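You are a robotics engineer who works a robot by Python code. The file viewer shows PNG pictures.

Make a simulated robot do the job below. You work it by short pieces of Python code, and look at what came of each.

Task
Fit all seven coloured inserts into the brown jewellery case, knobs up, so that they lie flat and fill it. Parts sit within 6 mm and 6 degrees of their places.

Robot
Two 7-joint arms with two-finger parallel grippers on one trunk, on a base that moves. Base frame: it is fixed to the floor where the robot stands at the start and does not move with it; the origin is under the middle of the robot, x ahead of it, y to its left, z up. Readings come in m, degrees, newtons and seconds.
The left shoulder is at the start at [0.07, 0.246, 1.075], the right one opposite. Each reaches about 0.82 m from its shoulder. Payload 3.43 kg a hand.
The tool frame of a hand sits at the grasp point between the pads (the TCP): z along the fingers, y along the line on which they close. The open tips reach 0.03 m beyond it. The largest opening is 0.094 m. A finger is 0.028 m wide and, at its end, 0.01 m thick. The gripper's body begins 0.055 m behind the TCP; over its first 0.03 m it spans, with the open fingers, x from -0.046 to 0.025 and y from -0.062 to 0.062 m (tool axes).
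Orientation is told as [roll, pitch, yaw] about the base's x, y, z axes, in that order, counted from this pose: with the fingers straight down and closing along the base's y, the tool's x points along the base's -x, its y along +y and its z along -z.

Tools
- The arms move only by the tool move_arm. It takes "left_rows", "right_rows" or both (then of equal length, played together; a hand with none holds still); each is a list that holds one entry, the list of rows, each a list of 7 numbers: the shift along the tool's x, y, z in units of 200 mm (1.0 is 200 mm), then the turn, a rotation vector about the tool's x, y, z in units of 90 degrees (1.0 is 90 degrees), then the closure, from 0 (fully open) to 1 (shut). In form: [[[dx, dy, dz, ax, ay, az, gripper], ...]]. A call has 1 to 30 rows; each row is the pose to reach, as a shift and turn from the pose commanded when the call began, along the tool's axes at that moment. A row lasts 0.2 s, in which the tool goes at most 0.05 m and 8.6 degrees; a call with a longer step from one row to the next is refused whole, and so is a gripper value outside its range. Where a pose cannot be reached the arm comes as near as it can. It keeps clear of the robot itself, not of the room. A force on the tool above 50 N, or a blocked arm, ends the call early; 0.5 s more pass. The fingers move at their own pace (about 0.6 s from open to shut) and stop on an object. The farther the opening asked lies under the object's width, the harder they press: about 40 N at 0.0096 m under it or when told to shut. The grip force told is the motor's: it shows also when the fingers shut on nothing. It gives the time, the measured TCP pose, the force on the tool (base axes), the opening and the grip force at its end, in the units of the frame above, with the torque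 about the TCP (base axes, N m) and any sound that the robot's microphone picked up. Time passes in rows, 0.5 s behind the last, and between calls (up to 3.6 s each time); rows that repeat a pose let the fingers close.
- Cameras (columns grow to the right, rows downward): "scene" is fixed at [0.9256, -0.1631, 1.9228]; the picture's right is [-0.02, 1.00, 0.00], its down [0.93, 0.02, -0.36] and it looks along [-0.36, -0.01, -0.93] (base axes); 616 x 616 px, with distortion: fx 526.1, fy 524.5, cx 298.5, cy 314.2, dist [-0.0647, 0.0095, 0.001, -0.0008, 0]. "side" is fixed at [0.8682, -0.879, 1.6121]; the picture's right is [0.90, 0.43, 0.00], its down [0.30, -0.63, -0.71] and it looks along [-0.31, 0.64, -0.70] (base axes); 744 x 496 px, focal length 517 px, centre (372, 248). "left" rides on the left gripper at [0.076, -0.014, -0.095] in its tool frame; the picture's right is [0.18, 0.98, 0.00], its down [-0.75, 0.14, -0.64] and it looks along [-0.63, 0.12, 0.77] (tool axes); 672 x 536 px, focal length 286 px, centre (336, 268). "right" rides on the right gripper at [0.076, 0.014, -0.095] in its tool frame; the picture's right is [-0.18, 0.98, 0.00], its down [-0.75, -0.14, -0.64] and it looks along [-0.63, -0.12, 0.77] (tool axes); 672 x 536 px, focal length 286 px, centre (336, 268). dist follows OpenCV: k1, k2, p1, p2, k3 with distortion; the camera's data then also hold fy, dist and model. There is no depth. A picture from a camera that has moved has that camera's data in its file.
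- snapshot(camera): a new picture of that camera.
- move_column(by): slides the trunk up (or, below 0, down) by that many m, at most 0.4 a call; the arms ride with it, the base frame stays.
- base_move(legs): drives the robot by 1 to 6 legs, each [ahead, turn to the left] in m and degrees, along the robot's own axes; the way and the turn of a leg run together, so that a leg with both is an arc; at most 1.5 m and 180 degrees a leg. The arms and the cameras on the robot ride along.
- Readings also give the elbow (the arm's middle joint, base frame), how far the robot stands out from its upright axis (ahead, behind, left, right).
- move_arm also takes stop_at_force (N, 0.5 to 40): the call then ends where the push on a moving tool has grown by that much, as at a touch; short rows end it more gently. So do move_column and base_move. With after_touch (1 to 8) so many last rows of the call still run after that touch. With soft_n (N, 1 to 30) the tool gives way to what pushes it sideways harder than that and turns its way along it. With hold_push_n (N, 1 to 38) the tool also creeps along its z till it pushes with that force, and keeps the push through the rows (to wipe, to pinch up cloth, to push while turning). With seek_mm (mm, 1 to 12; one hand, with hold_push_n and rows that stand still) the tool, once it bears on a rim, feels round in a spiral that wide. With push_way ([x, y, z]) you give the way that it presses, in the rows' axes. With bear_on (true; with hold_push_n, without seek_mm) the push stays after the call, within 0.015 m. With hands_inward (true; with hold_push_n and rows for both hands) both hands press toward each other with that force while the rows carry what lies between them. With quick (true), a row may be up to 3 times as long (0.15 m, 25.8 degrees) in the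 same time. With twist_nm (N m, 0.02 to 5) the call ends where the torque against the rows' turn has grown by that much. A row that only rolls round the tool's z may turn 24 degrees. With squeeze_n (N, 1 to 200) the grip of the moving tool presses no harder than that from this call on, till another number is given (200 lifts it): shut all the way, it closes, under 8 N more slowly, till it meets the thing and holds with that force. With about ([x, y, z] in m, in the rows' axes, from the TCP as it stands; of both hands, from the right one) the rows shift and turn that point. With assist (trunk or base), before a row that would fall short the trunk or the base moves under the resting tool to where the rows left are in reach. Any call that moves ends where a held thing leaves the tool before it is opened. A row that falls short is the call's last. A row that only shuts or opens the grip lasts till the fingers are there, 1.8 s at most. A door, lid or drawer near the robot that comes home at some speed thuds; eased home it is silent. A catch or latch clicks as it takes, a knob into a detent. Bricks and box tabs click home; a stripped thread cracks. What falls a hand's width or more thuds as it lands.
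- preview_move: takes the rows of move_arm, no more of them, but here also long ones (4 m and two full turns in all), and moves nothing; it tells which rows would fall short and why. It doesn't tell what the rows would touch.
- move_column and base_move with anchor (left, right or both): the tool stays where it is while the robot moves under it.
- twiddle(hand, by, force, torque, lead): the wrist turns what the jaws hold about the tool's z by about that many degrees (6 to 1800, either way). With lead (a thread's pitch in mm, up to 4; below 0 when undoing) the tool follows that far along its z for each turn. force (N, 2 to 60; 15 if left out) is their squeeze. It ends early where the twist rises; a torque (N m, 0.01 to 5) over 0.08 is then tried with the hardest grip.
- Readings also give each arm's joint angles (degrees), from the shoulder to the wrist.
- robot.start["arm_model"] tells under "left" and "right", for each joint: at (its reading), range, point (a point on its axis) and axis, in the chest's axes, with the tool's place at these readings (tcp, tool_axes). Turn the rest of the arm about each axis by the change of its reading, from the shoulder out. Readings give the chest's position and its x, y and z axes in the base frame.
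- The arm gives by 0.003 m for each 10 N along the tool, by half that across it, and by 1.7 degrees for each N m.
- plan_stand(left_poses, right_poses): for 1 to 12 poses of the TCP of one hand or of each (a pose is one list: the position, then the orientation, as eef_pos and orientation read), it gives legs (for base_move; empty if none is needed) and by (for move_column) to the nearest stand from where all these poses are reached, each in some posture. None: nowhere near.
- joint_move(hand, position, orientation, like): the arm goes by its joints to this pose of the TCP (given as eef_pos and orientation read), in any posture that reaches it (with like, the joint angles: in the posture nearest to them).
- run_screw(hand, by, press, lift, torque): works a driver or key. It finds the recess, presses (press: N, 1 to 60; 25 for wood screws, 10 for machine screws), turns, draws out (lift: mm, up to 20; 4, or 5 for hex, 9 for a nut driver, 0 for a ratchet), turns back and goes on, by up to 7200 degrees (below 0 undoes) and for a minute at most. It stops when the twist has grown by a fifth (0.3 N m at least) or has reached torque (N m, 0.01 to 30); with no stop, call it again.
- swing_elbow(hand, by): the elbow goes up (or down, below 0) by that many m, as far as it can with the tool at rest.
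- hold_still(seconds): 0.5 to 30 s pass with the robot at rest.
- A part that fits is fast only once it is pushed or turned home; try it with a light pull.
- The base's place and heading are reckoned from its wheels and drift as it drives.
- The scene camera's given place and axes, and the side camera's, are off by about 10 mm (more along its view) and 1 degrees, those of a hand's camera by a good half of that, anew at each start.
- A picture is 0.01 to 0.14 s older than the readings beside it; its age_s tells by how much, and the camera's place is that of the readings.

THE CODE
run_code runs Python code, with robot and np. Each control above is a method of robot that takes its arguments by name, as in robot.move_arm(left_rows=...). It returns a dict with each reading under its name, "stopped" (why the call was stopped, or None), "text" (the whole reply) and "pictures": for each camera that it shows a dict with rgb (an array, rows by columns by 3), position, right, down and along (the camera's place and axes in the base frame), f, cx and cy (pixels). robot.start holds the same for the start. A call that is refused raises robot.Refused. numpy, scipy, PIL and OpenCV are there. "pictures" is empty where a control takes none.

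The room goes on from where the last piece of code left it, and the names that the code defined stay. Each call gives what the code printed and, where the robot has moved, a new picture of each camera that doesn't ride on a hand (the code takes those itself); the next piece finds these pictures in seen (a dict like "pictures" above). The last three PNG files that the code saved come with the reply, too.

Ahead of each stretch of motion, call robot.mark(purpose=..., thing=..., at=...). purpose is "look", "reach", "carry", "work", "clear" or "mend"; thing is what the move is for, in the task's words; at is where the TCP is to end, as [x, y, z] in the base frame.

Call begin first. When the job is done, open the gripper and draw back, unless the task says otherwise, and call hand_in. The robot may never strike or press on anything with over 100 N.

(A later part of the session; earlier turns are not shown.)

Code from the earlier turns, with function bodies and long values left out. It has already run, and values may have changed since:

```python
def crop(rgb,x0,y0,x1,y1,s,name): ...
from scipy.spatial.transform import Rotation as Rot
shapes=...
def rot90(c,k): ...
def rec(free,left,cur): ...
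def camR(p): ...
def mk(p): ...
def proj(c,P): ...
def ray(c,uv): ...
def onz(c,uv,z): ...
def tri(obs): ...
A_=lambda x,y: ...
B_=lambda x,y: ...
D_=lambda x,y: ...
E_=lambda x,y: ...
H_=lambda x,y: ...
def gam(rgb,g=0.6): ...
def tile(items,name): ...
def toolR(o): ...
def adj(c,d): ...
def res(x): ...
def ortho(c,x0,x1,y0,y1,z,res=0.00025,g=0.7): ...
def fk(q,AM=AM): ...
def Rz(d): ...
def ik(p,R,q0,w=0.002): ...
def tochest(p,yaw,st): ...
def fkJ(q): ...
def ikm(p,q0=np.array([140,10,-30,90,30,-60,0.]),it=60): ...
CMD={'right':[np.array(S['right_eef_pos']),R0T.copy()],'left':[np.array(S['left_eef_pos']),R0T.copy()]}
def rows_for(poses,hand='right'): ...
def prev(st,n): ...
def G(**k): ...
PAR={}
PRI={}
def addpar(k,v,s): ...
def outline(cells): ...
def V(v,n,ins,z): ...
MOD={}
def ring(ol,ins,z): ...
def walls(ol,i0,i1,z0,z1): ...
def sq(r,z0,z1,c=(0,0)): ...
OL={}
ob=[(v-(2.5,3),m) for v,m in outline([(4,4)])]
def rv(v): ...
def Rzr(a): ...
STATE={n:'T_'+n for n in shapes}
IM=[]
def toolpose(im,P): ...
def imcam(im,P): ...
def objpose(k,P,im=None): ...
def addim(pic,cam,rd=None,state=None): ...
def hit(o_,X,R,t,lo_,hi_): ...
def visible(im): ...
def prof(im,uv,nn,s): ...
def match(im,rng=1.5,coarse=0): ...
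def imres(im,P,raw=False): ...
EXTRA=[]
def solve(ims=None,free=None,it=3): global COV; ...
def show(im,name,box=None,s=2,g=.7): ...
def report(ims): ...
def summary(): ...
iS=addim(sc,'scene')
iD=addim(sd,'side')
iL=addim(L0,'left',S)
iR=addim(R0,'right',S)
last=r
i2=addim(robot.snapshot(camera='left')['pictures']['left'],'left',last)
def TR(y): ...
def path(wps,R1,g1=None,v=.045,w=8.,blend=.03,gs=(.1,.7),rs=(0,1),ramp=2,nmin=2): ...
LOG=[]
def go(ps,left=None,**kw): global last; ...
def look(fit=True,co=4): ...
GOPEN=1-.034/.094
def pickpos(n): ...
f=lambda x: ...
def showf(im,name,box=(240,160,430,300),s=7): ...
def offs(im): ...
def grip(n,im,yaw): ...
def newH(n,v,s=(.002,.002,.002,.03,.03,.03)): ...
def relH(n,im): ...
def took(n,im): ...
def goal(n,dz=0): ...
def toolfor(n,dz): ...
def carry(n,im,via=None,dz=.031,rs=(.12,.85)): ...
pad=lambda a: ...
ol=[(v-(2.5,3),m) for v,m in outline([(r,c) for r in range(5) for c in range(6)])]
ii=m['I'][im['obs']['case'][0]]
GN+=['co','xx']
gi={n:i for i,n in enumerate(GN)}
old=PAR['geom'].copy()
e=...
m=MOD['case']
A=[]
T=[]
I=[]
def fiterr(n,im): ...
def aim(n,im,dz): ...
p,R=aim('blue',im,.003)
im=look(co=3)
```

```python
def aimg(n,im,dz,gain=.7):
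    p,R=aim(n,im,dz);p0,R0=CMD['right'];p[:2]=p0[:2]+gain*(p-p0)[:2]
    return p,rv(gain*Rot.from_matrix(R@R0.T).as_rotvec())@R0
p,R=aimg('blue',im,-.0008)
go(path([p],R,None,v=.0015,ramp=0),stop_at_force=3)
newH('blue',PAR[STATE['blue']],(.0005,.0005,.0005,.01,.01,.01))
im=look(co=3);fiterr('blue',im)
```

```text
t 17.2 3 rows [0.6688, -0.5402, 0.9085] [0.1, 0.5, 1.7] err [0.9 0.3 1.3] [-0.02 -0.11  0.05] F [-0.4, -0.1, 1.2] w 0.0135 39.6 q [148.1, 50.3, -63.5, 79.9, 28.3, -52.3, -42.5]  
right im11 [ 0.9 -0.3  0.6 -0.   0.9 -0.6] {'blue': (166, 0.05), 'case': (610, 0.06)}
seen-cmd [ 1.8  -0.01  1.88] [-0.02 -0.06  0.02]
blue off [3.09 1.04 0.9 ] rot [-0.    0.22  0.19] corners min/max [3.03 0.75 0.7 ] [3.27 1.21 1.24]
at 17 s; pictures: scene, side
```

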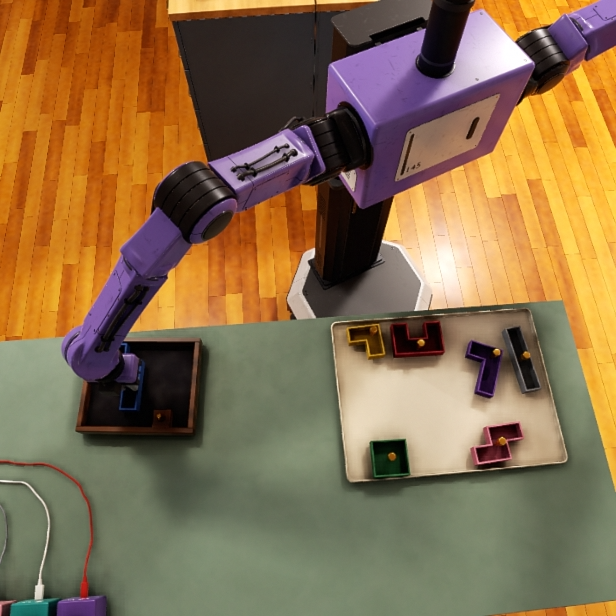

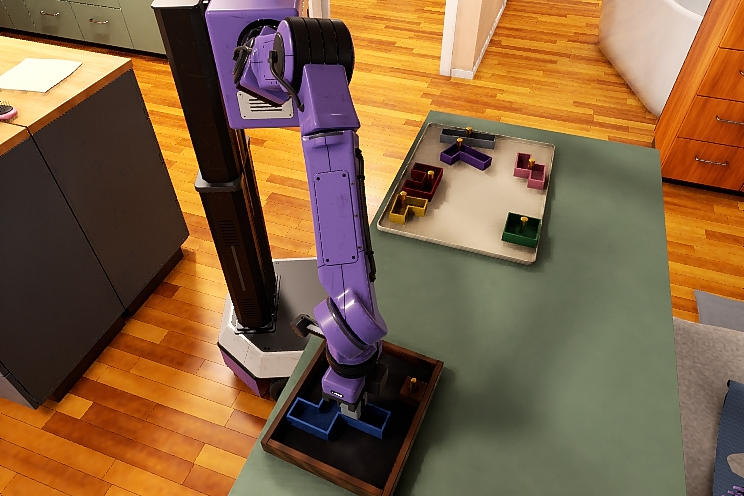

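```python
print(last['text'])
im=look(co=6);fiterr('blue',im)
pic=robot.snapshot(camera='right')['pictures']['right'];print({k:v for k,v in pic.items() if k!='rgb'})
print([ (x['c']['t']*1000).round(1) for x in IM[-5:]])
```

```text
time_s: 17.2
left_eef_pos: [0.3313, 0.5125, 1.1539]
left_orientation: [0.0, 0.2, 29.1]
left_force: [-0.2, 0.0, -0.1]
left_moment: [-0.01, -0.01, -0.02]
left_grip_width: 0.094
left_gripper_force: 0.1
left_joint angles: [169.5, 64.5, 26.4, 113.1, -23.9, -113.4, 69.3]
left_elbow: [0.0005, 0.5037, 1.3131]
right_eef_pos: [0.6688, -0.5402, 0.9085]
right_orientation: [0.1, 0.5, 1.7]
right_force: [-0.4, -0.1, 1.2]
right_moment: [0.06, -0.09, -0.01]
right_grip_width: 0.0135
right_gripper_force: 39.6
right_joint angles: [148.1, 50.3, -63.5, 79.9, 28.3, -52.3, -42.5]
right_elbow: [0.5176, -0.3379, 1.3191]
right joints allow a turn about the tool's z of: [230.0, -140.0]
trunk travel left (down, up): [-0.765, 0.075]
robot x, y, heading: [0.1384, 0.0057, 29.0]
stands out: [0.474, 0.272, 0.58, 0.793]
chest position: [0.1358, 0.0064, 1.1853]
chest axes: [[0.8738, 0.4864, -0.0002], [-0.4864, 0.8738, 0.0001], [0.0003, 0.0, 1.0]]
right im12 [ 0.8 -0.3  0.5 -0.   0.7 -0.5] {'blue': (165, 0.06), 'case': (605, 0.06)}
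seen-cmd [1.63 0.04 1.8 ] [-0.02 -0.07  0.02]
blue off [3.1  1.04 0.85] rot [0.   0.22 0.19] corners min/max [3.04 0.75 0.65] [3.27 1.21 1.18]
{'position': array([ 0.5948, -0.53  ,  1.0063]), 'right': array([1.533e-01, 9.882e-01, 6.000e-04]), 'down': array([ 0.7634, -0.1189,  0.6349]), 'along': array([ 0.6275, -0.0969, -0.7725]), 'f': 285.7, 'cx': 336.0, 'cy': 268.0, 'age_s': 0.067}
[array([ 587.3, -530.1, 1030.5]), array([ 590.8, -530. , 1028.4]), array([ 590. , -530.6, 1006.5]), array([ 594.8, -530. , 1006.3]), array([ 594.8, -530. , 1006.3])]
at 17 s; pictures: none, as the robot has not moved
```

```python
Rc_=Rz(29.1)
qs=[[151.4, 46.8, -67.1, 82.4, 29.6, -54.3, -42.7],[150.7, 47.2, -66.4, 81.8, 29.5, -54.1, -42.3],[148.9, 50.0, -64.3, 80.6, 28.5, -51.9, -43.2],last['right_joint angles']]
for q in qs:
    p,R,J,el=fkJ(np.array(q));print((Rc_@p+[.136,.007,1.185]).round(4),(Rc_@el).round(4))
Jw=np.r_[Rc_@J[:3],Rc_@J[3:]];print(Jw.round(3))
tau=Jw.T@np.array([0,0,2.3,0.06,-.09,0]);print(tau.round(2),(Jw@np.sign(tau)*np.radians(.2)*1000).round(2),(Jw@tau).round(2))
print(np.linalg.svd(Jw)[2][-1].round(2))
for l in LOG: print(l[0].round(4),(l[1]*1000).round(1),l[2].round(2))
```

```text
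[ 0.6649 -0.5408  0.9363] [ 0.3759 -0.3354  0.1512]
[ 0.6679 -0.5407  0.9336] [ 0.3777 -0.3358  0.1485]
[ 0.6683 -0.5407  0.9116] [ 0.3814 -0.343   0.1354]
[ 0.6708 -0.5398  0.9097] [ 0.3831 -0.3428  0.1329]
[[ 0.241 -0.307  0.338 -0.325  0.109  0.125  0.   ]
 [ 0.134  0.017  0.376  0.252  0.078 -0.107 -0.   ]
 [ 0.131 -0.417 -0.065 -0.247 -0.001 -0.001 -0.   ]
 [ 0.486  0.742  0.669  0.684  0.404 -0.569 -0.008]
 [-0.874  0.413 -0.508  0.707 -0.574 -0.656  0.001]
 [ 0.    -0.528  0.542 -0.181 -0.712 -0.496 -1.   ]]
[ 0.41 -0.95 -0.06 -0.59  0.07  0.02 -0.  ] [ 2.68 -1.89  3.   -6.16 -9.48 -0.14] [ 0.57 -0.13  0.6  -0.94 -1.19  0.51]
[ 0.5   0.16 -0.   -0.   -0.75  0.09  0.4 ]
[0.6822 0.0306 0.9351] [ 1.8 -1.2  0.3] [ 0.14 -0.29  0.2 ]
[0.6813 0.0308 0.8999] [ 0.8 -0.9  0.1] [0.15 0.07 0.08]
[ 0.6658 -0.541   0.9369] [-1.5 -1.4 -1. ] [ 0.05 -0.28 -0.16]
[ 0.6681 -0.5408  0.9329] [-1.  -1.4 -0.1] [-0.06 -0.01 -0.27]
[ 0.6674 -0.5408  0.9112] [-0.8 -0.5  1.2] [ 0.   -0.37 -0.07]
[ 0.6679 -0.5405  0.9072] [0.9 0.3 1.3] [-0.02 -0.11  0.05]
at 17 s; pictures: none, as the robot has not moved
```

```python
IM.pop();im=IM[-1]
p,R=aimg('blue',im,0,.9);p[2]=CMD['right'][0][2]+.0002
go(path([p],CMD['right'][1],None,v=.0015,ramp=0))
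newH('blue',PAR[STATE['blue']],(.0005,.0005,.0005,.01,.01,.01))
im=look(co=4);fiterr('blue',im);print(last['right_moment'])
```

```text
t 18.2 3 rows [0.6673, -0.541, 0.9081] [0.1, 0.4, 1.7] err [2.3 0.5 0.7] [-0.01 -0.21  0.05] F [0.7, 0.6, 3.8] w 0.0135 40.0 q [148.4, 50.3, -63.9, 80.4, 28.3, -52.0, -42.9]  
right im12 [-0.1 -0.2  0.6 -0.2  1.6 -1.2] {'blue': (167, 0.06), 'case': (584, 0.07)}
seen-cmd [2.21 0.37 1.33] [-0.02 -0.11 -0.02]
blue off [0.67 0.47 0.6 ] rot [0.04 0.   0.14] corners min/max [0.63 0.26 0.57] [0.8  0.6  0.62]
[0.02, -0.09, 0.0]
at 18 s; pictures: scene, side
```

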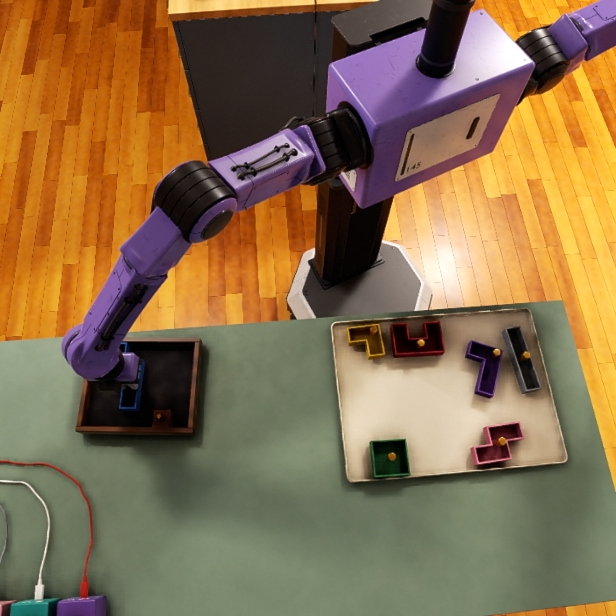

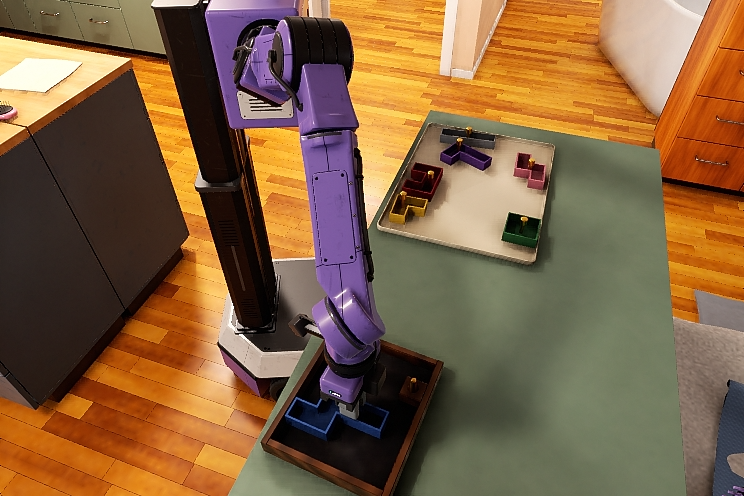

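```python
p,R=aimg('blue',im,0,1.);p[2]=CMD['right'][0][2]+.0003
go([(p,R,1.)])
newH('blue',PAR[STATE['blue']],(.0005,.0005,.0005,.01,.01,.01))
im=look(co=4);fiterr('blue',im);print(last['right_moment'])
```

```text
t 18.6 1 rows [0.6664, -0.5422, 0.9104] [0.1, 0.5, 1.7] err [ 2.1 -0.2  2.7] [ 0.03 -0.1   0.19] F [1.0, 0.0, 3.7] w 0.0135 40.0 q [148.5, 50.4, -64.1, 80.3, 28.3, -52.0, -43.0]  
right im13 [-0.1  0.6 -1.4 -0.4 -0.  -0.5] {'blue': (167, 0.06), 'case': (574, 0.06)}
seen-cmd [2.02 0.38 1.25] [ 0.01 -0.11  0.16]
blue off [-0.19  0.13  0.59] rot [ 0.04 -0.    0.17] corners min/max [-0.25 -0.14  0.55] [-0.03  0.29  0.6 ]
[0.03, 0.04, -0.06]
at 19 s; pictures: scene, side
```

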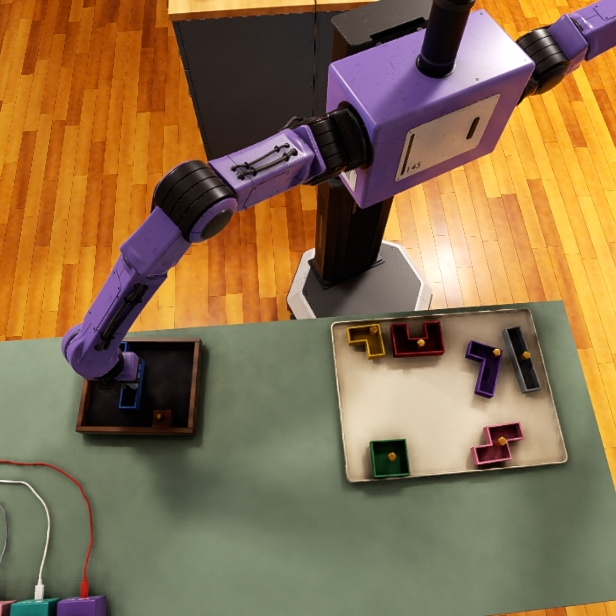

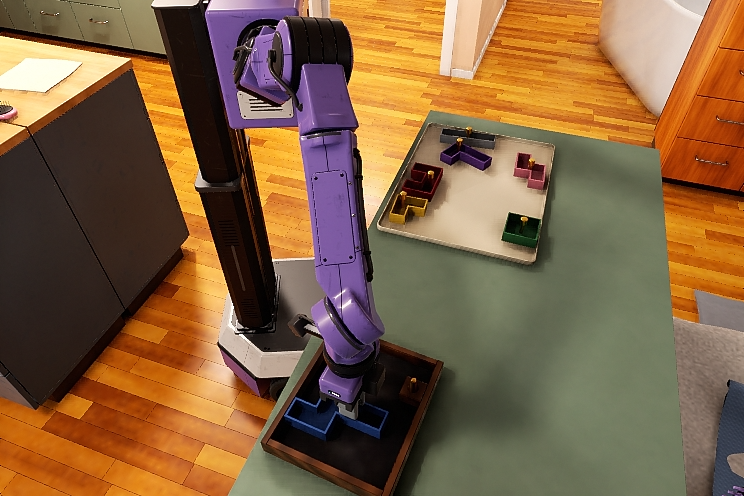

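```python
NC=[0]
def placed(n,im):
    k=im['state'][n]
    def f(P,k=k,im=im):
        R,t=objpose(k,P,im);return np.r_[(t[2]-P['zcase'][0])/.0002,R[:2,2]/.003]
    if last['right_force'][2]>1.5: EXTRA.append((f,[k,im['key'],'zcase']))
    R,t=objpose(k,PAR,im);newC(n,[t[0],t[1],np.arctan2(R[1,0],R[0,0])])
def newC(n,v=None,s=(.0006,.0006,.008)):
    if v is None: v=PAR[STATE[n]]
    NC[0]+=1;k='C%d_%s'%(NC[0],n);addpar(k,v,s);STATE[n]=k
def release(n,im):
    placed(n,im);p,R=CMD['right']
    robot.mark(purpose='clear',thing='the %s insert'%n,at=[float(v) for v in p])
    go([(p,R,1-.016/.094),(p,R,1-.026/.094)])
def reach(n,yaw,via=[(.68,-.2)]):
    p0=CMD['right'][0];pk=pickpos(n);zt=.965
    robot.mark(purpose='reach',thing='the %s insert'%n,at=[float(v) for v in pk])
    go(path([np.r_[p0[:2],zt]]+[np.r_[v,zt] for v in via]+[np.r_[pk[:2],zt],pk+[0,0,.028]],TR(yaw),GOPEN,v=.045,blend=.03,rs=(.08,.92),ramp=3))
def look(fit=True,co=4):
    im=addim(robot.snapshot(camera='right')['pictures']['right'],'right',last);im['cmd']=[x.copy() for x in CMD['right']]
    if fit:
        fr=[im['key']]+[k for k in im['state'].values() if k[0]=='H']
        new=[k for n,k in im['state'].items() if not any(x['state'][n]==k and n in x['obs'] for x in IM[:-1])]
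        for j,(c_,rg) in enumerate(((co,2),(2,1.5),(0,1.5),(0,1.2))): match(im,rg,c_);solve([im],fr+(new if j else []))
        solve(it=2);match(im,1.2);solve(it=1);report([im])
        R,p=toolpose(im,PAR);print('seen-cmd',((p-im['cmd'][0])*1000).round(2),np.degrees(Rot.from_matrix(R@im['cmd'][1].T).as_rotvec()).round(2))
    return im
release('blue',im)
im=look(co=4);fiterr('blue',im)
reach('grey',11.9,[(.66,-.15)])
im=look();show(im,'a.png')
```

```text
t 20.3 2 rows [0.6664, -0.5422, 0.91] [0.1, 0.5, 1.7] err [ 2.1 -0.2  2.3] [ 0.03 -0.1   0.19] F [0.3, 0.5, -0.1] w 0.0258 0.1 q [148.5, 50.3, -64.1, 80.4, 28.3, -52.0, -43.0]  
right im14 [-0.3  0.4 -1.3  0.6  0.8 -0.9] {'blue': (187, 0.06), 'case': (565, 0.07)}
seen-cmd [1.8  0.14 0.95] [ 0.06 -0.06  0.13]
blue off [-0.54 -0.15  0.  ] rot [0.   0.   0.15] corners min/max [-0.59 -0.39  0.  ] [-0.4  -0.01  0.  ]
t 25.7 24 rows [0.5798, 0.2819, 0.93] [0.0, -0.2, 11.8] err [-0.6 -0.2  1.8] [ 0.04 -0.2  -0.1 ] F [0.5, -0.2, 0.1] w 0.0347 0.1 q [121.9, -13.5, 31.6, 75.5, -10.4, -59.0, 78.6]  
right im15 [-0.3 -0.3 -0.2  1.   0.1  0.3] {'red': (41, 0.12), 'green': (101, 0.23), 'purple': (199, 0.21), 'grey': (189, 0.17), 'pink': (22, 0.1)}
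seen-cmd [-0.89 -0.49  1.62] [ 0.1  -0.19 -0.08]
at 26 s; pictures: scene, side, a.png
```

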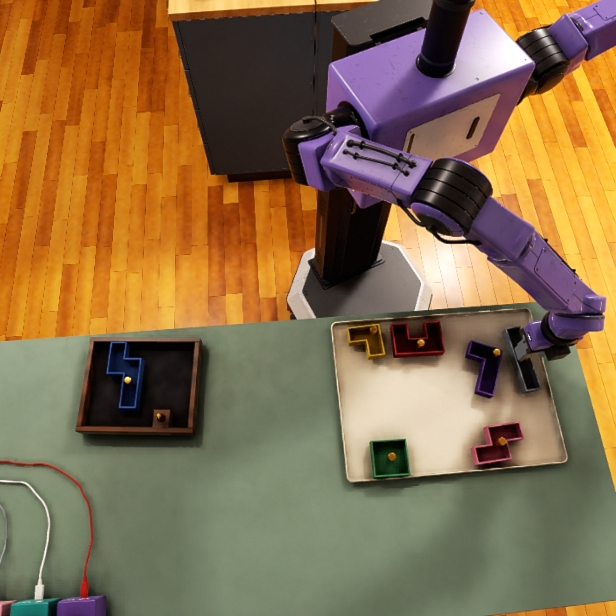

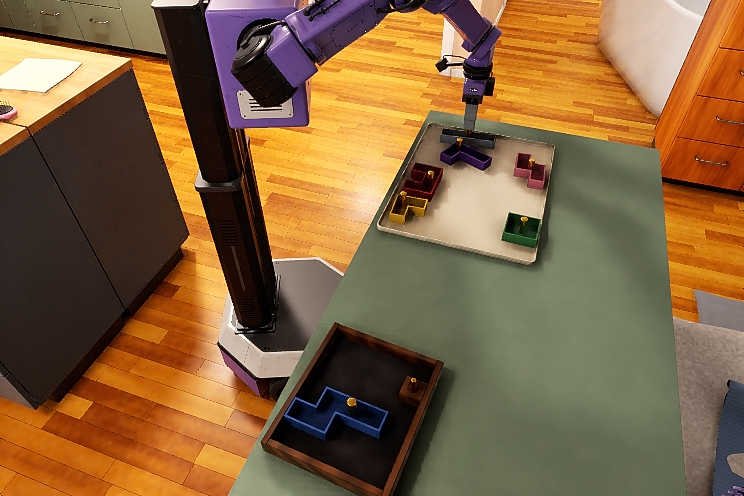

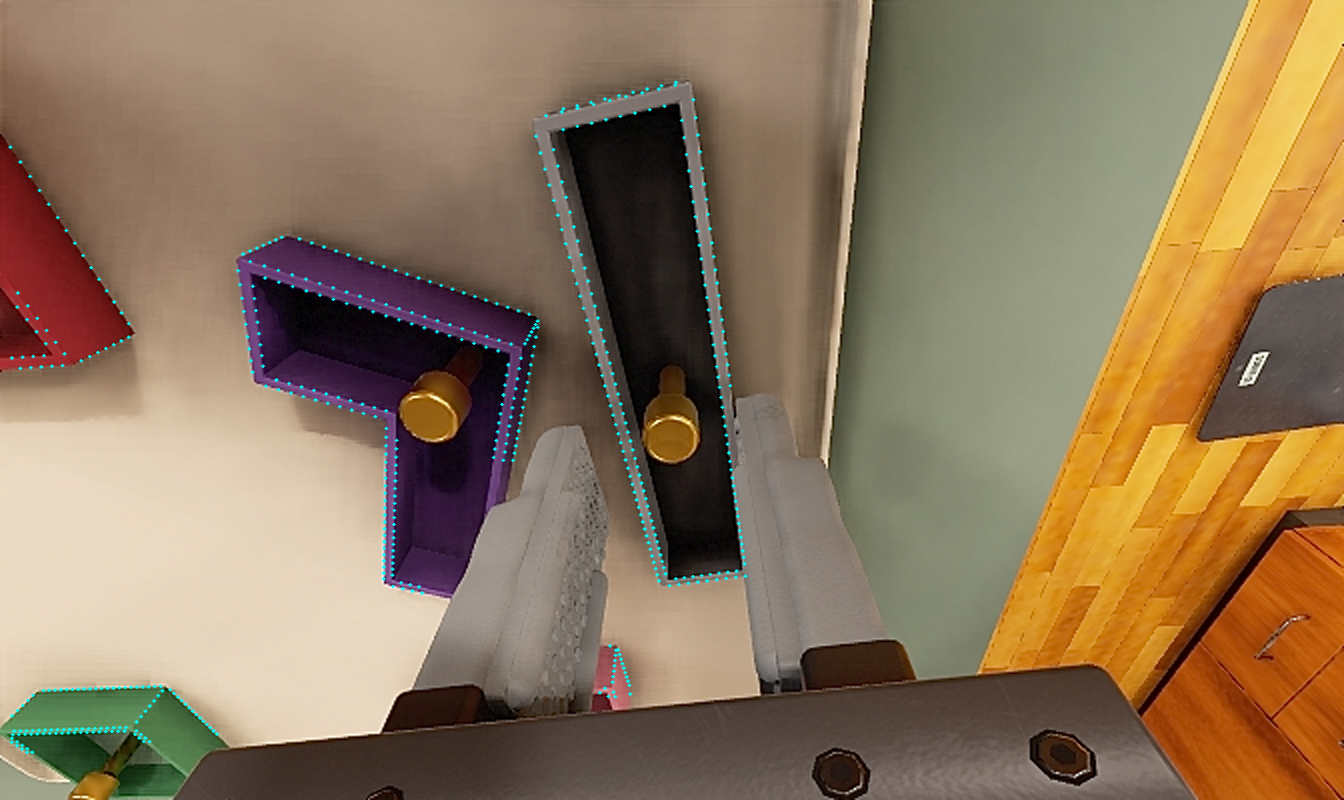

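```python
def lookheld(n):
    im=look(fit=False);k0=im['state'].pop(n)
    for c_,rg in((4,2),(0,1.5)): match(im,rg,c_);solve([im],[im['key']])
    k=newH(n,relH(n,im));im['state'][n]=k
    def f(P,k=k,im=im):
        R,t=objpose(k,P,im);return np.r_[(t[2]-P['ztray'][0])/.0003,R[:2,2]/.004]
    EXTRA.append((f,[k,im['key'],'ztray']))
    for c_,rg in((5,2),(2,1.5),(0,1.5),(0,1.2)): match(im,rg,c_);solve([im],[k,im['key']])
    solve(it=2);report([im]);v=PAR[k];print(k,(v[:3]*1000).round(2),np.degrees(v[3:]).round(2));return im
def carry(n,via=None,dz=.031,rs=(.1,.88),zt=.975):
    p,R=toolfor(n,dz);p0=CMD['right'][0]
    robot.mark(purpose='carry',thing='the %s insert'%n,at=[float(v) for v in toolfor(n,0)[0]])
    go(path([np.r_[p0[:2],zt]]+([np.r_[via,zt]] if via else [])+[np.r_[p[:2],zt],p],R,None,v=.047,w=8.3,blend=.035,rs=rs,ramp=3))
    newH(n,PAR[STATE[n]],(.0007,.0007,.0003,.02,.01,.01))
grip('grey',im,11.9)
im=lookheld('grey')
assert .011<last['right_grip_width']<.017
carry('grey',(.66,-.12))
newC('blue')
im=look(co=5);fiterr('grey',im);fiterr('blue',im);show(im,'a.png',g=.55);summary()
```

```text
t 28.6 7 rows [0.5808, 0.2826, 0.9006] [-0.1, -0.1, 11.8] err [-0.6 -0.3  2. ] [ 0.02 -0.31 -0.18] F [0.4, 0.7, -0.4] w 0.0135 39.8 q [117.8, -15.2, 29.6, 73.0, -11.2, -56.8, 77.7]  
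right im16 [ 0.   0.1  0.2  0.4  1.  -0.1] {'red': (8, 0.05), 'green': (20, 0.09), 'purple': (247, 0.21), 'grey': (124, 0.16)}
H6_grey [ -0.25   0.46 -56.19] [ 0.11  0.56 -0.35]
t 33.6 22 rows [0.5931, -0.4893, 0.9406] [-0.3, 0.4, -88.4] err [0.4 0.9 2.4] [ 0.06 -0.26  0.07] F [0.4, 0.5, -1.0] w 0.0135 39.5 q [153.4, 34.6, -73.1, 105.8, 38.6, -44.4, 31.3]  
right im17 [-0.8 -1.2  0.7  5.4  1.1  2.8] {'blue': (142, 0.1), 'grey': (124, 0.21), 'case': (494, 0.16)}
seen-cmd [-0.42 -0.29  3.11] [ 0.37 -0.19  0.23]
grey off [-0.55 -0.1  34.22] rot [ 0.67 -0.15  0.16] corners min/max [-0.75 -0.16 33.33] [-0.35 -0.05 35.1 ]
blue off [-0.76 -0.55  0.  ] rot [0.   0.   0.29] corners min/max [-0.85 -1.    0.  ] [-0.49 -0.28  0.  ]
{'p': 35.97, 'g': 0.58, 'w': 3.02, 'h': 23.71, 'kh': 43.0, 'kr': 7.5, 'kb': 29.0, 'cg': 0.4, 'cw': 10.13, 'ch': 22.11, 'cb': 12.0, 'bh': 22.01, 'bg': 0.56, 'cc': 1.41, 'cz': 2.15, 'co': 0.23, 'xx': 0.0} [0.843] [0.851]
he [-3.2  2.4  6.5 10.9 13.1 -2.2] [0.2 0.2 0.2 0.5 0.4 0.8]
T_yellow [533.5, -38.6, 9.68]
T_red [560.7, 60.5, 5.34]
C2_blue [665.6, -541.9, 1.91]
T_green [796.6, -6.7, 5.46]
T_purple [576.2, 219.9, -17.21]
H7_grey [-0.28, 0.39, -56.15, 0.02, 0.53, -0.04]
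T_pink [761.0, 212.5, 9.62]
C_case [665.8, -523.3, 1.62]
at 34 s; pictures: scene, side, a.png
```

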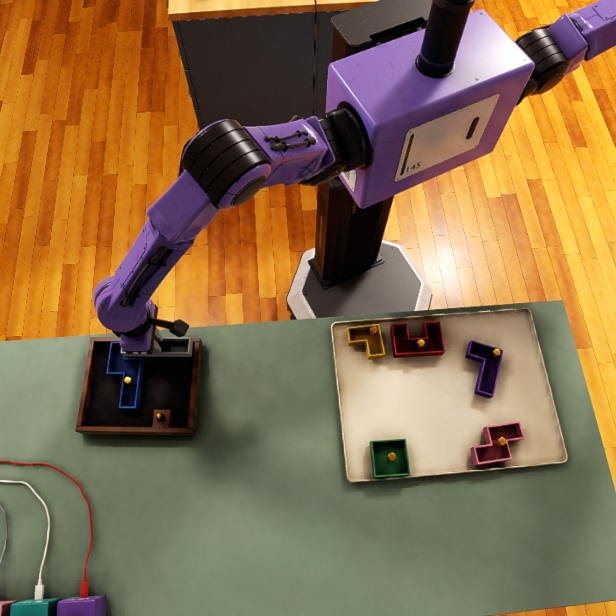

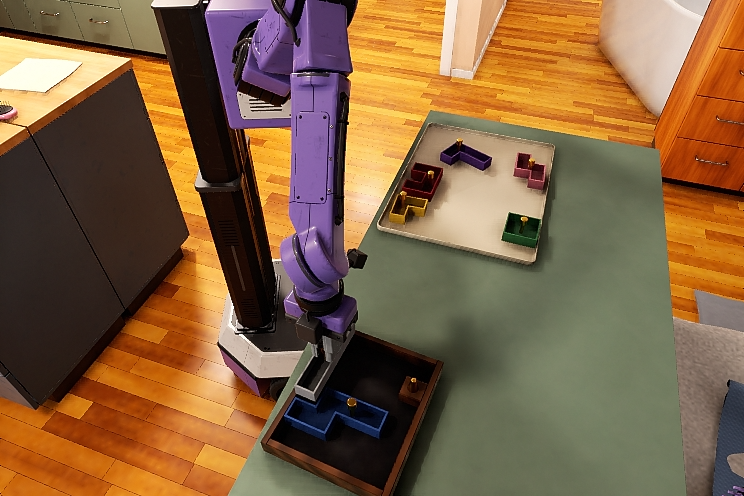

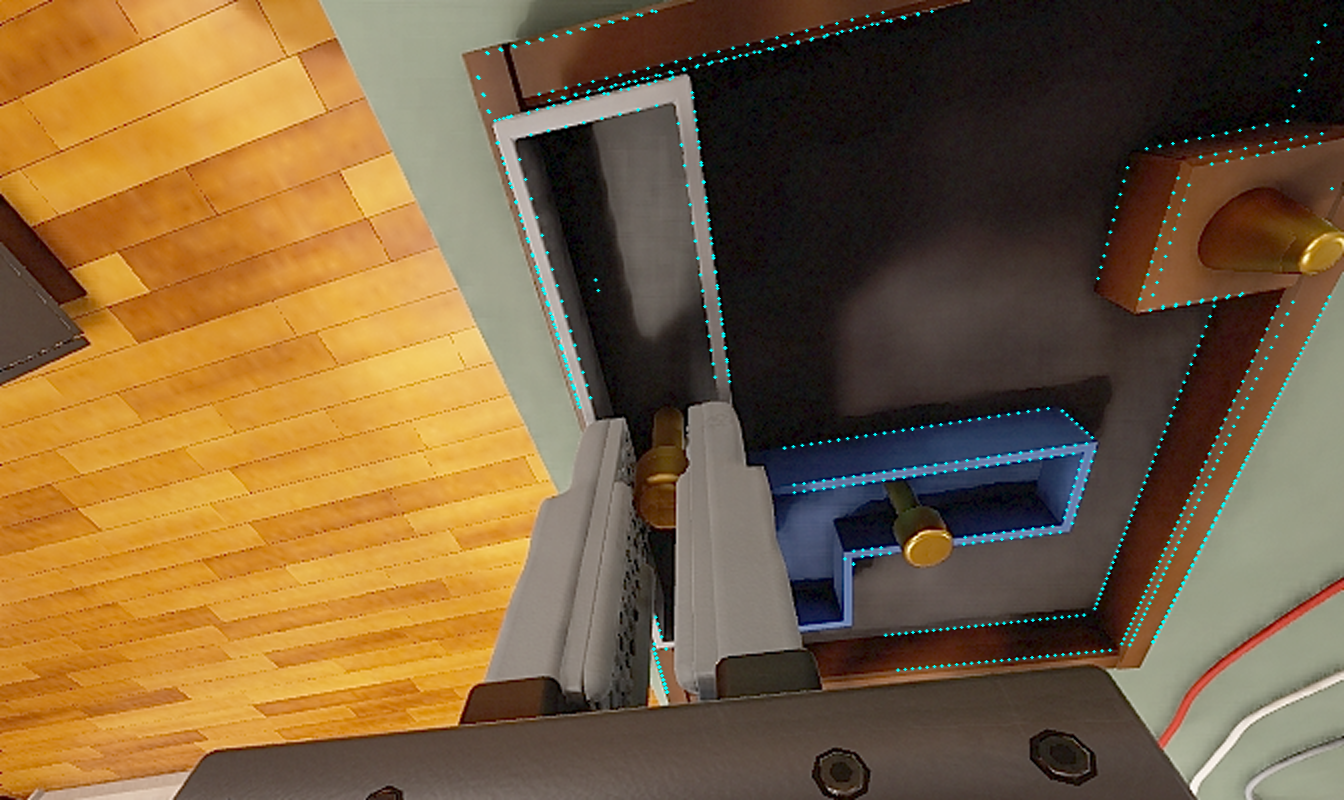

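```python
def edgeres(im,n):
    e=imres(im,PAR,True)[n];ii=MOD[n]['I'][im['obs'][n][0]];print(im['key'],n,{int(j):(int((ii==j).sum()),round(float(np.median(e[ii==j])),2)) for j in np.unique(ii)})
for n in im['obs']: edgeres(im,n)
edgeres(IM[-3],'grey');edgeres(IM[-3],'purple');edgeres(IM[-2],'purple')
show(im,'a.png',(220,0,400,220),6,.55);show(IM[-2],'b.png',(60,90,290,300),6,.6);show(im,'c.png',(380,30,672,350),4,.5)
```

```text
im17 blue {1: (1, 0.68), 2: (15, -0.1), 3: (9, -0.06), 4: (29, 0.03), 9: (2, 0.5), 10: (14, -0.04), 11: (8, 0.02), 12: (28, 0.08), 20: (29, -0.25), 28: (7, 0.09)}
im17 grey {0: (18, 0.22), 1: (1, 0.55), 2: (17, 0.05), 3: (9, -0.72), 4: (20, -0.64), 6: (16, -0.19), 7: (8, 0.27), 10: (21, -0.02), 11: (9, -0.05), 12: (5, 0.25)}
im17 case {1: (36, -0.05), 2: (25, -0.3), 4: (29, -0.06), 5: (46, 0.03), 6: (27, 0.41), 9: (47, -0.05), 10: (12, -0.25), 11: (24, 0.04), 13: (46, -0.05), 14: (13, 0.34), 15: (34, 0.14), 16: (23, 0.02), 17: (44, 0.11), 18: (30, 0.16), 20: (7, -0.98), 21: (8, -0.07), 22: (4, -0.35), 23: (8, -0.14), 24: (9, -0.58), 25: (10, -0.63), 27: (7, -0.53), 28: (5, -0.71)}
im15 grey {0: (45, 0.14), 1: (9, -0.09), 2: (22, 0.01), 3: (9, 0.21), 4: (42, -0.11), 5: (8, -0.13), 6: (40, -0.03), 7: (8, -0.14), 11: (6, -0.42)}
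im15 purple {0: (9, -0.0), 1: (10, 0.14), 2: (22, 0.27), 3: (4, 0.23), 4: (12, 0.14), 5: (21, -0.09), 6: (8, -0.38), 7: (10, -0.12), 8: (20, -0.19), 9: (3, 0.2), 10: (11, -0.27), 11: (19, -0.38), 16: (17, 0.11), 17: (21, 0.29), 18: (7, 0.56), 23: (5, -0.09)}
im16 purple {0: (9, -0.03), 1: (10, 0.06), 2: (22, 0.33), 3: (6, 0.09), 4: (25, 0.24), 5: (21, -0.08), 6: (8, -0.5), 7: (10, -0.11), 8: (19, -0.37), 9: (6, -0.01), 10: (24, -0.3), 11: (19, -0.35), 16: (33, 0.02), 17: (21, 0.31), 18: (7, 0.49), 23: (7, 0.17)}
at 34 s; pictures: a.png, b.png, c.png
```

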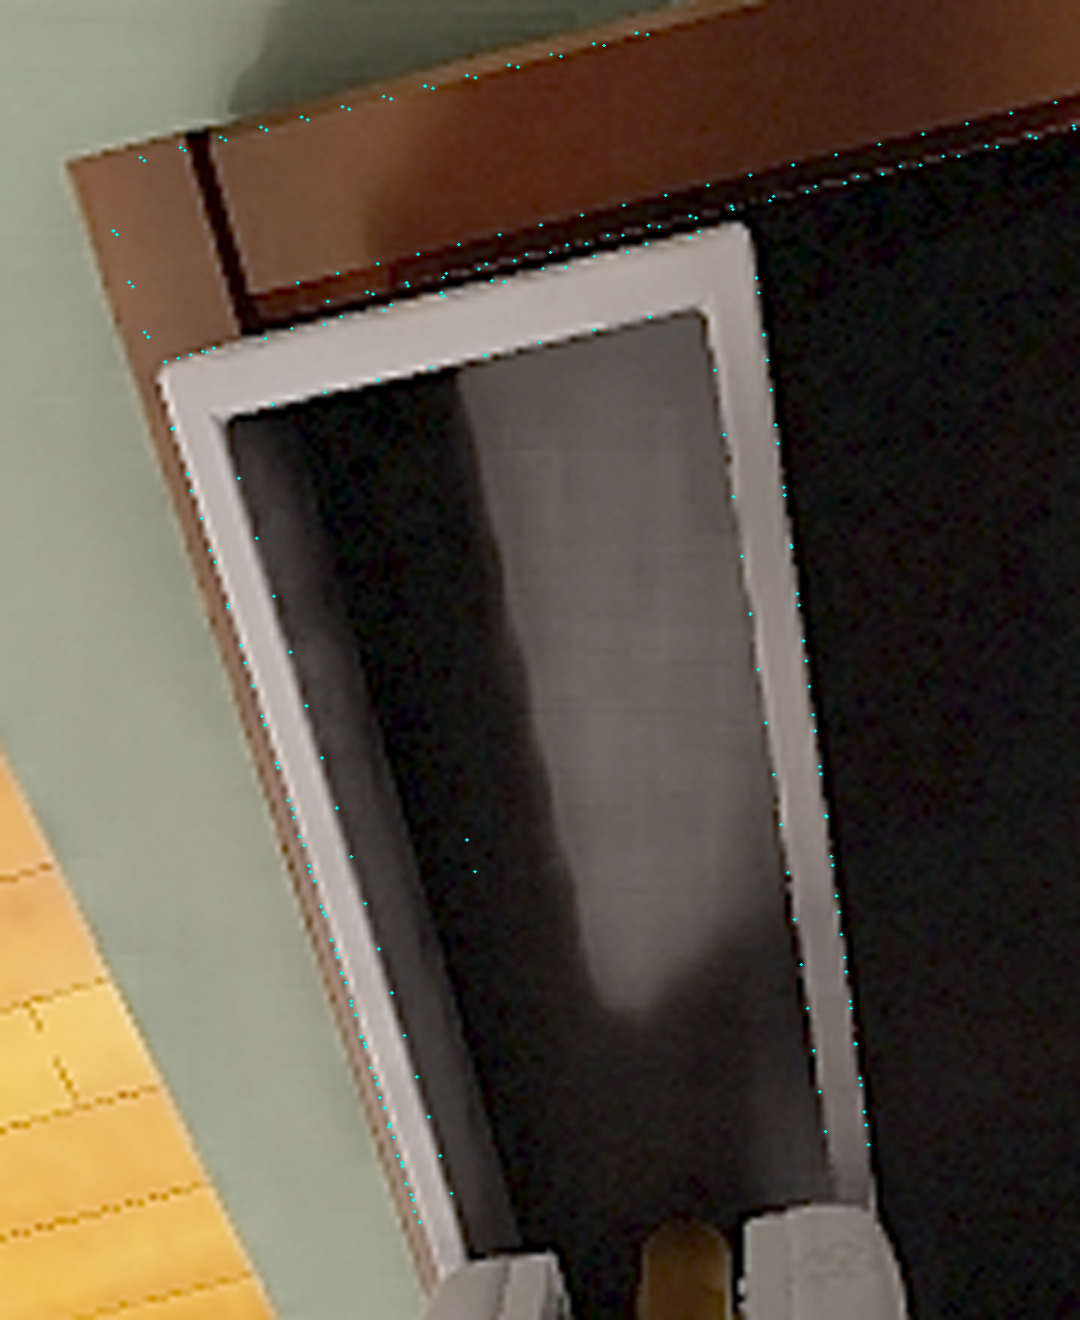

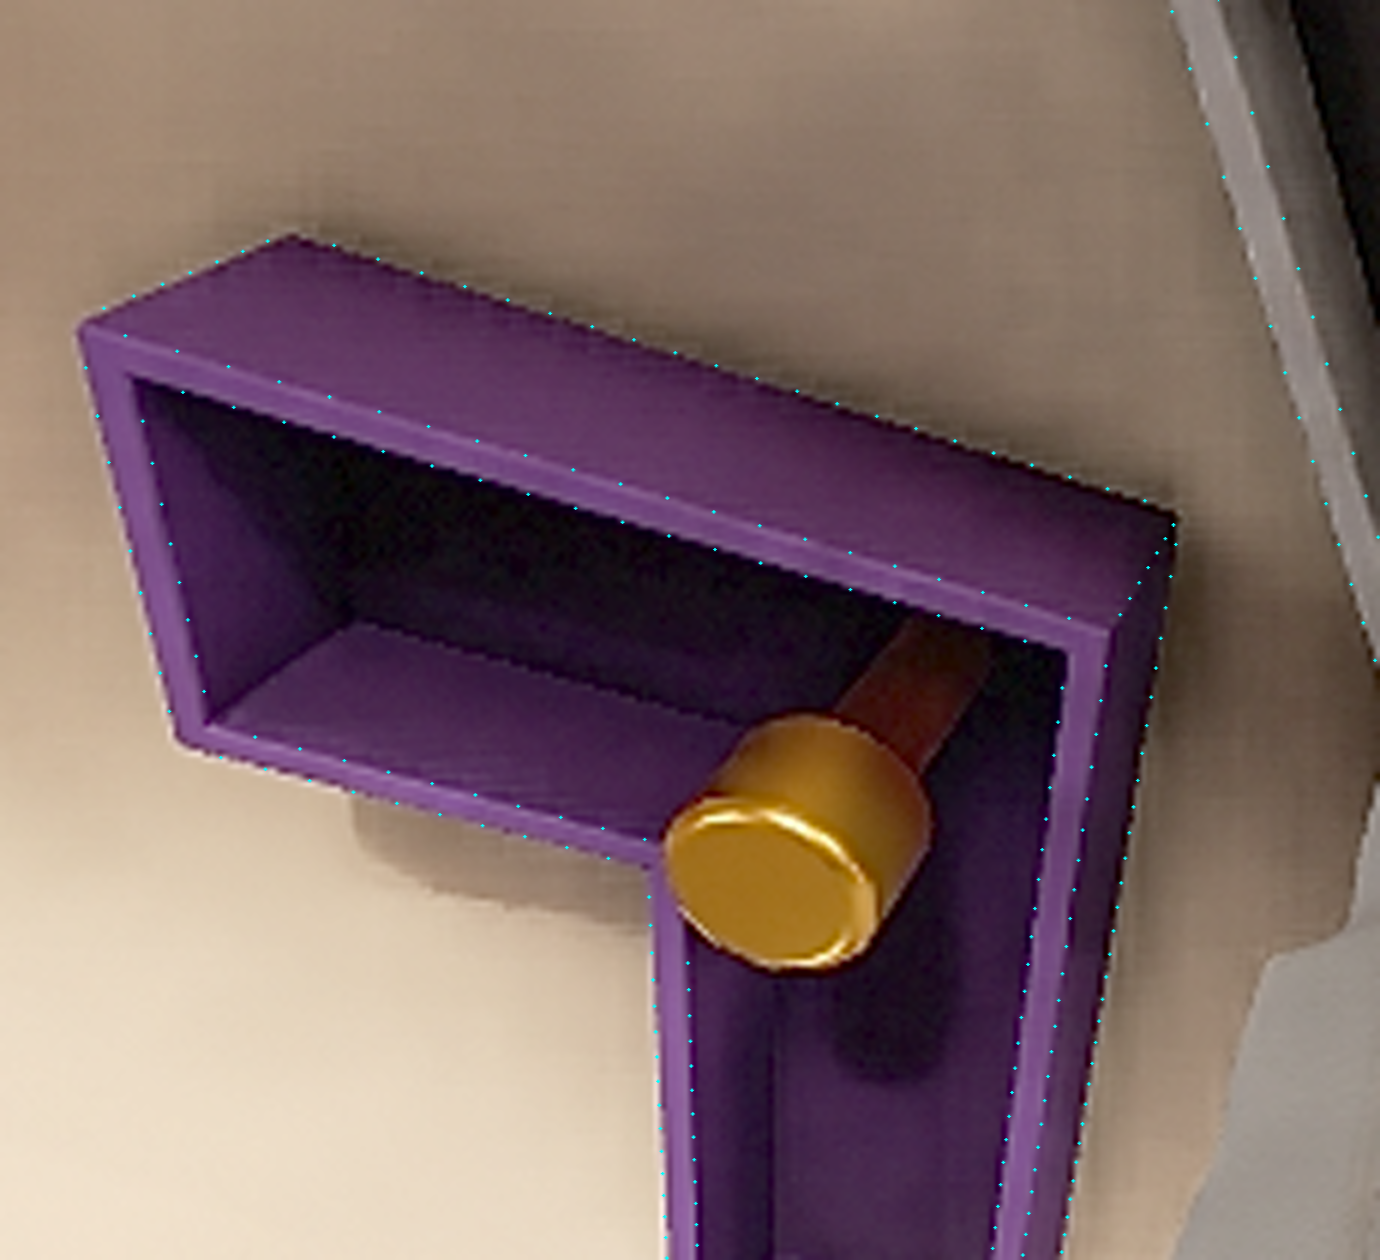

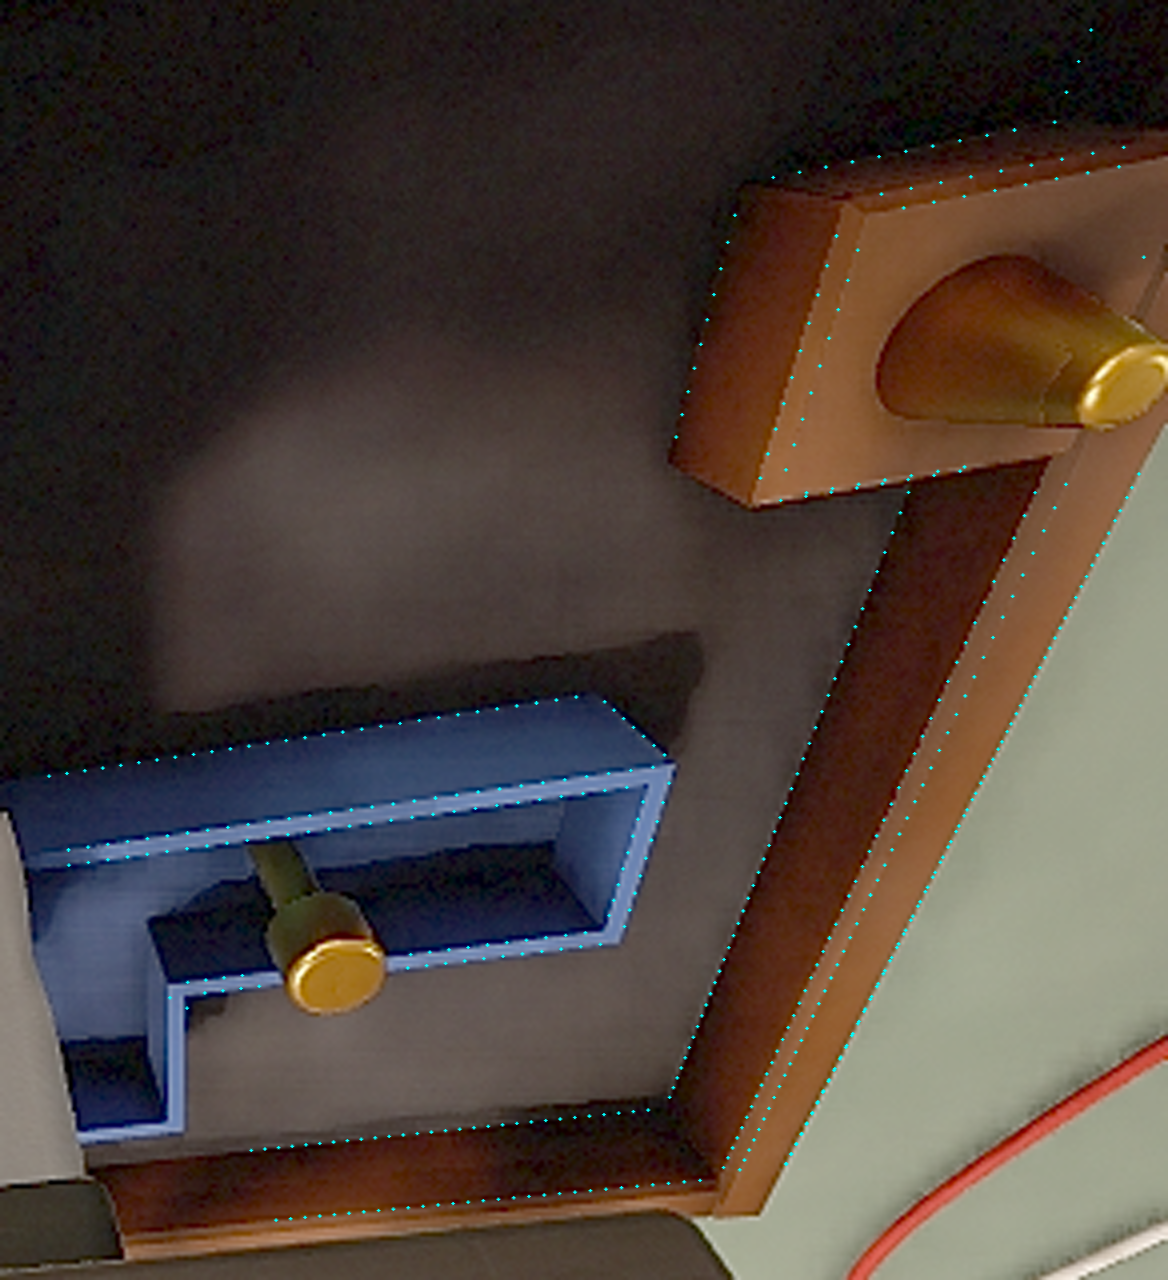

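```python
def buildcase():
    e=ring(ol,G(cg=-1,cc=-1),G(ch=1))+ring(ol,G(cg=-1),G(ch=1,cz=-1))+ring(ol,G(cg=-1,cw=-1),G(ch=1))+ring(ol,G(cg=-1,cw=-1),G(cb=-1))+ring(ol,G(cg=-1),G())
    for ins,z in((G(bg=1,cc=1),G(bh=1)),(G(bg=1),G(bh=1,cz=-1)),(G(bg=1),G())): e+=[x for i,x in enumerate(ring(ob,ins,z)) if i!=1]
    m=MOD['case'];m['e']=e;A=[];T=[];I=[]
    m['b']=walls(ol,G(cg=-1),G(cg=-1,cw=-1),G(cb=-1),G(ch=1,cz=-1))+walls(ol,G(cg=-1,cc=-1),G(cg=-1,cw=-1),G(cb=-1),G(ch=1))+[sq(G(p=.5,bg=-1),G(),G(bh=1,cz=-1),(2,1.5)),sq(G(p=.5,bg=-1,cc=-1),G(),G(bh=1),(2,1.5))]
    for j,(a,b) in enumerate(e):
        d=(b-a)@PAR['geom'];Ln=np.linalg.norm(d);k=max(1,int((Ln-.004)/.003))
        for t in (.002+(np.arange(k)+.5)/k*(Ln-.004))/Ln: A.append(a+(b-a)*t);T.append(d/Ln);I.append(j)
    m['A']=np.array(A);m['T']=np.array(T);m['I']=np.array(I)
buildcase()
def wide(im):
    v=visible(im).get('case')
    if v is None: return
    idx,uv,nn=v;I=MOD['case']['I'][idx];s=np.arange(-7,7.01,.25);gr=prof(im,uv,nn,s);d=s[gr.argmax(1)]
    print(im['cam'],im.get('key'),{int(j):(int((I==j).sum()),d[I==j][[0,(I==j).sum()//2,-1]].tolist()) for j in range(8,16) if (I==j).any()})
for x in IM: wide(x)
show(IM[8],'a.png',(30,0,170,120),7,.5);show(IM[14],'b.png',(0,0,270,120),5,.5);show(iR,'c.png',(150,215,370,365),6,.5)
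```

```text
scene None {8: (65, [0.25, -4.25, 0.0]), 9: (77, [1.5, -4.75, 0.25]), 10: (65, [0.75, -4.25, 2.25]), 11: (77, [-3.0, -4.0, 2.0]), 13: (77, [-6.5, -2.5, 1.25]), 14: (65, [0.0, -3.5, -3.25])}
side None {8: (56, [3.25, -6.5, -6.5]), 9: (73, [0.0, -6.0, 1.0]), 10: (65, [0.25, 0.0, 0.25]), 11: (77, [0.0, -0.25, 0.0]), 12: (46, [0.0, 0.0, -0.25]), 13: (69, [-3.0, -2.75, -1.5])}
right im3 {9: (70, [0.0, -0.25, 0.0]), 10: (65, [1.0, -6.0, 4.5]), 11: (35, [-5.5, -5.25, -5.75]), 14: (65, [-3.5, -4.0, 0.25]), 15: (40, [-0.5, -0.5, -0.5])}
right im4 {9: (2, [0.0, -0.25, -0.25]), 10: (7, [0.75, 2.75, -0.25]), 14: (21, [-0.5, 2.25, 3.75])}
right im8 {8: (56, [1.75, -0.25, -0.25]), 9: (19, [0.0, -0.25, -0.25]), 10: (53, [1.0, -0.5, -0.75]), 11: (9, [1.5, 1.5, 1.5])}
right im9 {8: (55, [1.75, -0.25, -0.25]), 9: (20, [-0.25, 0.0, -0.25]), 10: (51, [1.0, -0.25, -0.5]), 11: (4, [1.5, 1.5, 1.5])}
right im10 {8: (52, [-0.5, -0.5, -0.25]), 9: (18, [-1.75, -2.0, -2.0]), 10: (42, [1.0, -0.5, -0.5])}
right im11 {8: (52, [-0.5, -0.25, -0.25]), 9: (18, [6.5, -0.25, -0.5]), 10: (41, [1.0, -0.25, -0.5])}
right im12 {8: (52, [-0.75, -0.5, -0.5]), 10: (41, [1.0, -0.5, -0.5])}
right im13 {8: (52, [-0.5, -0.5, -0.25]), 10: (41, [1.0, -0.25, -0.5])}
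right im14 {8: (46, [-0.5, -0.25, -0.25]), 10: (41, [1.25, -0.5, -0.75])}
right im17 {9: (46, [-0.25, -0.25, -0.25]), 10: (13, [-0.25, 2.25, 2.5]), 11: (38, [4.0, -6.5, 0.75])}
at 34 s; pictures: a.png, b.png, c.png
```

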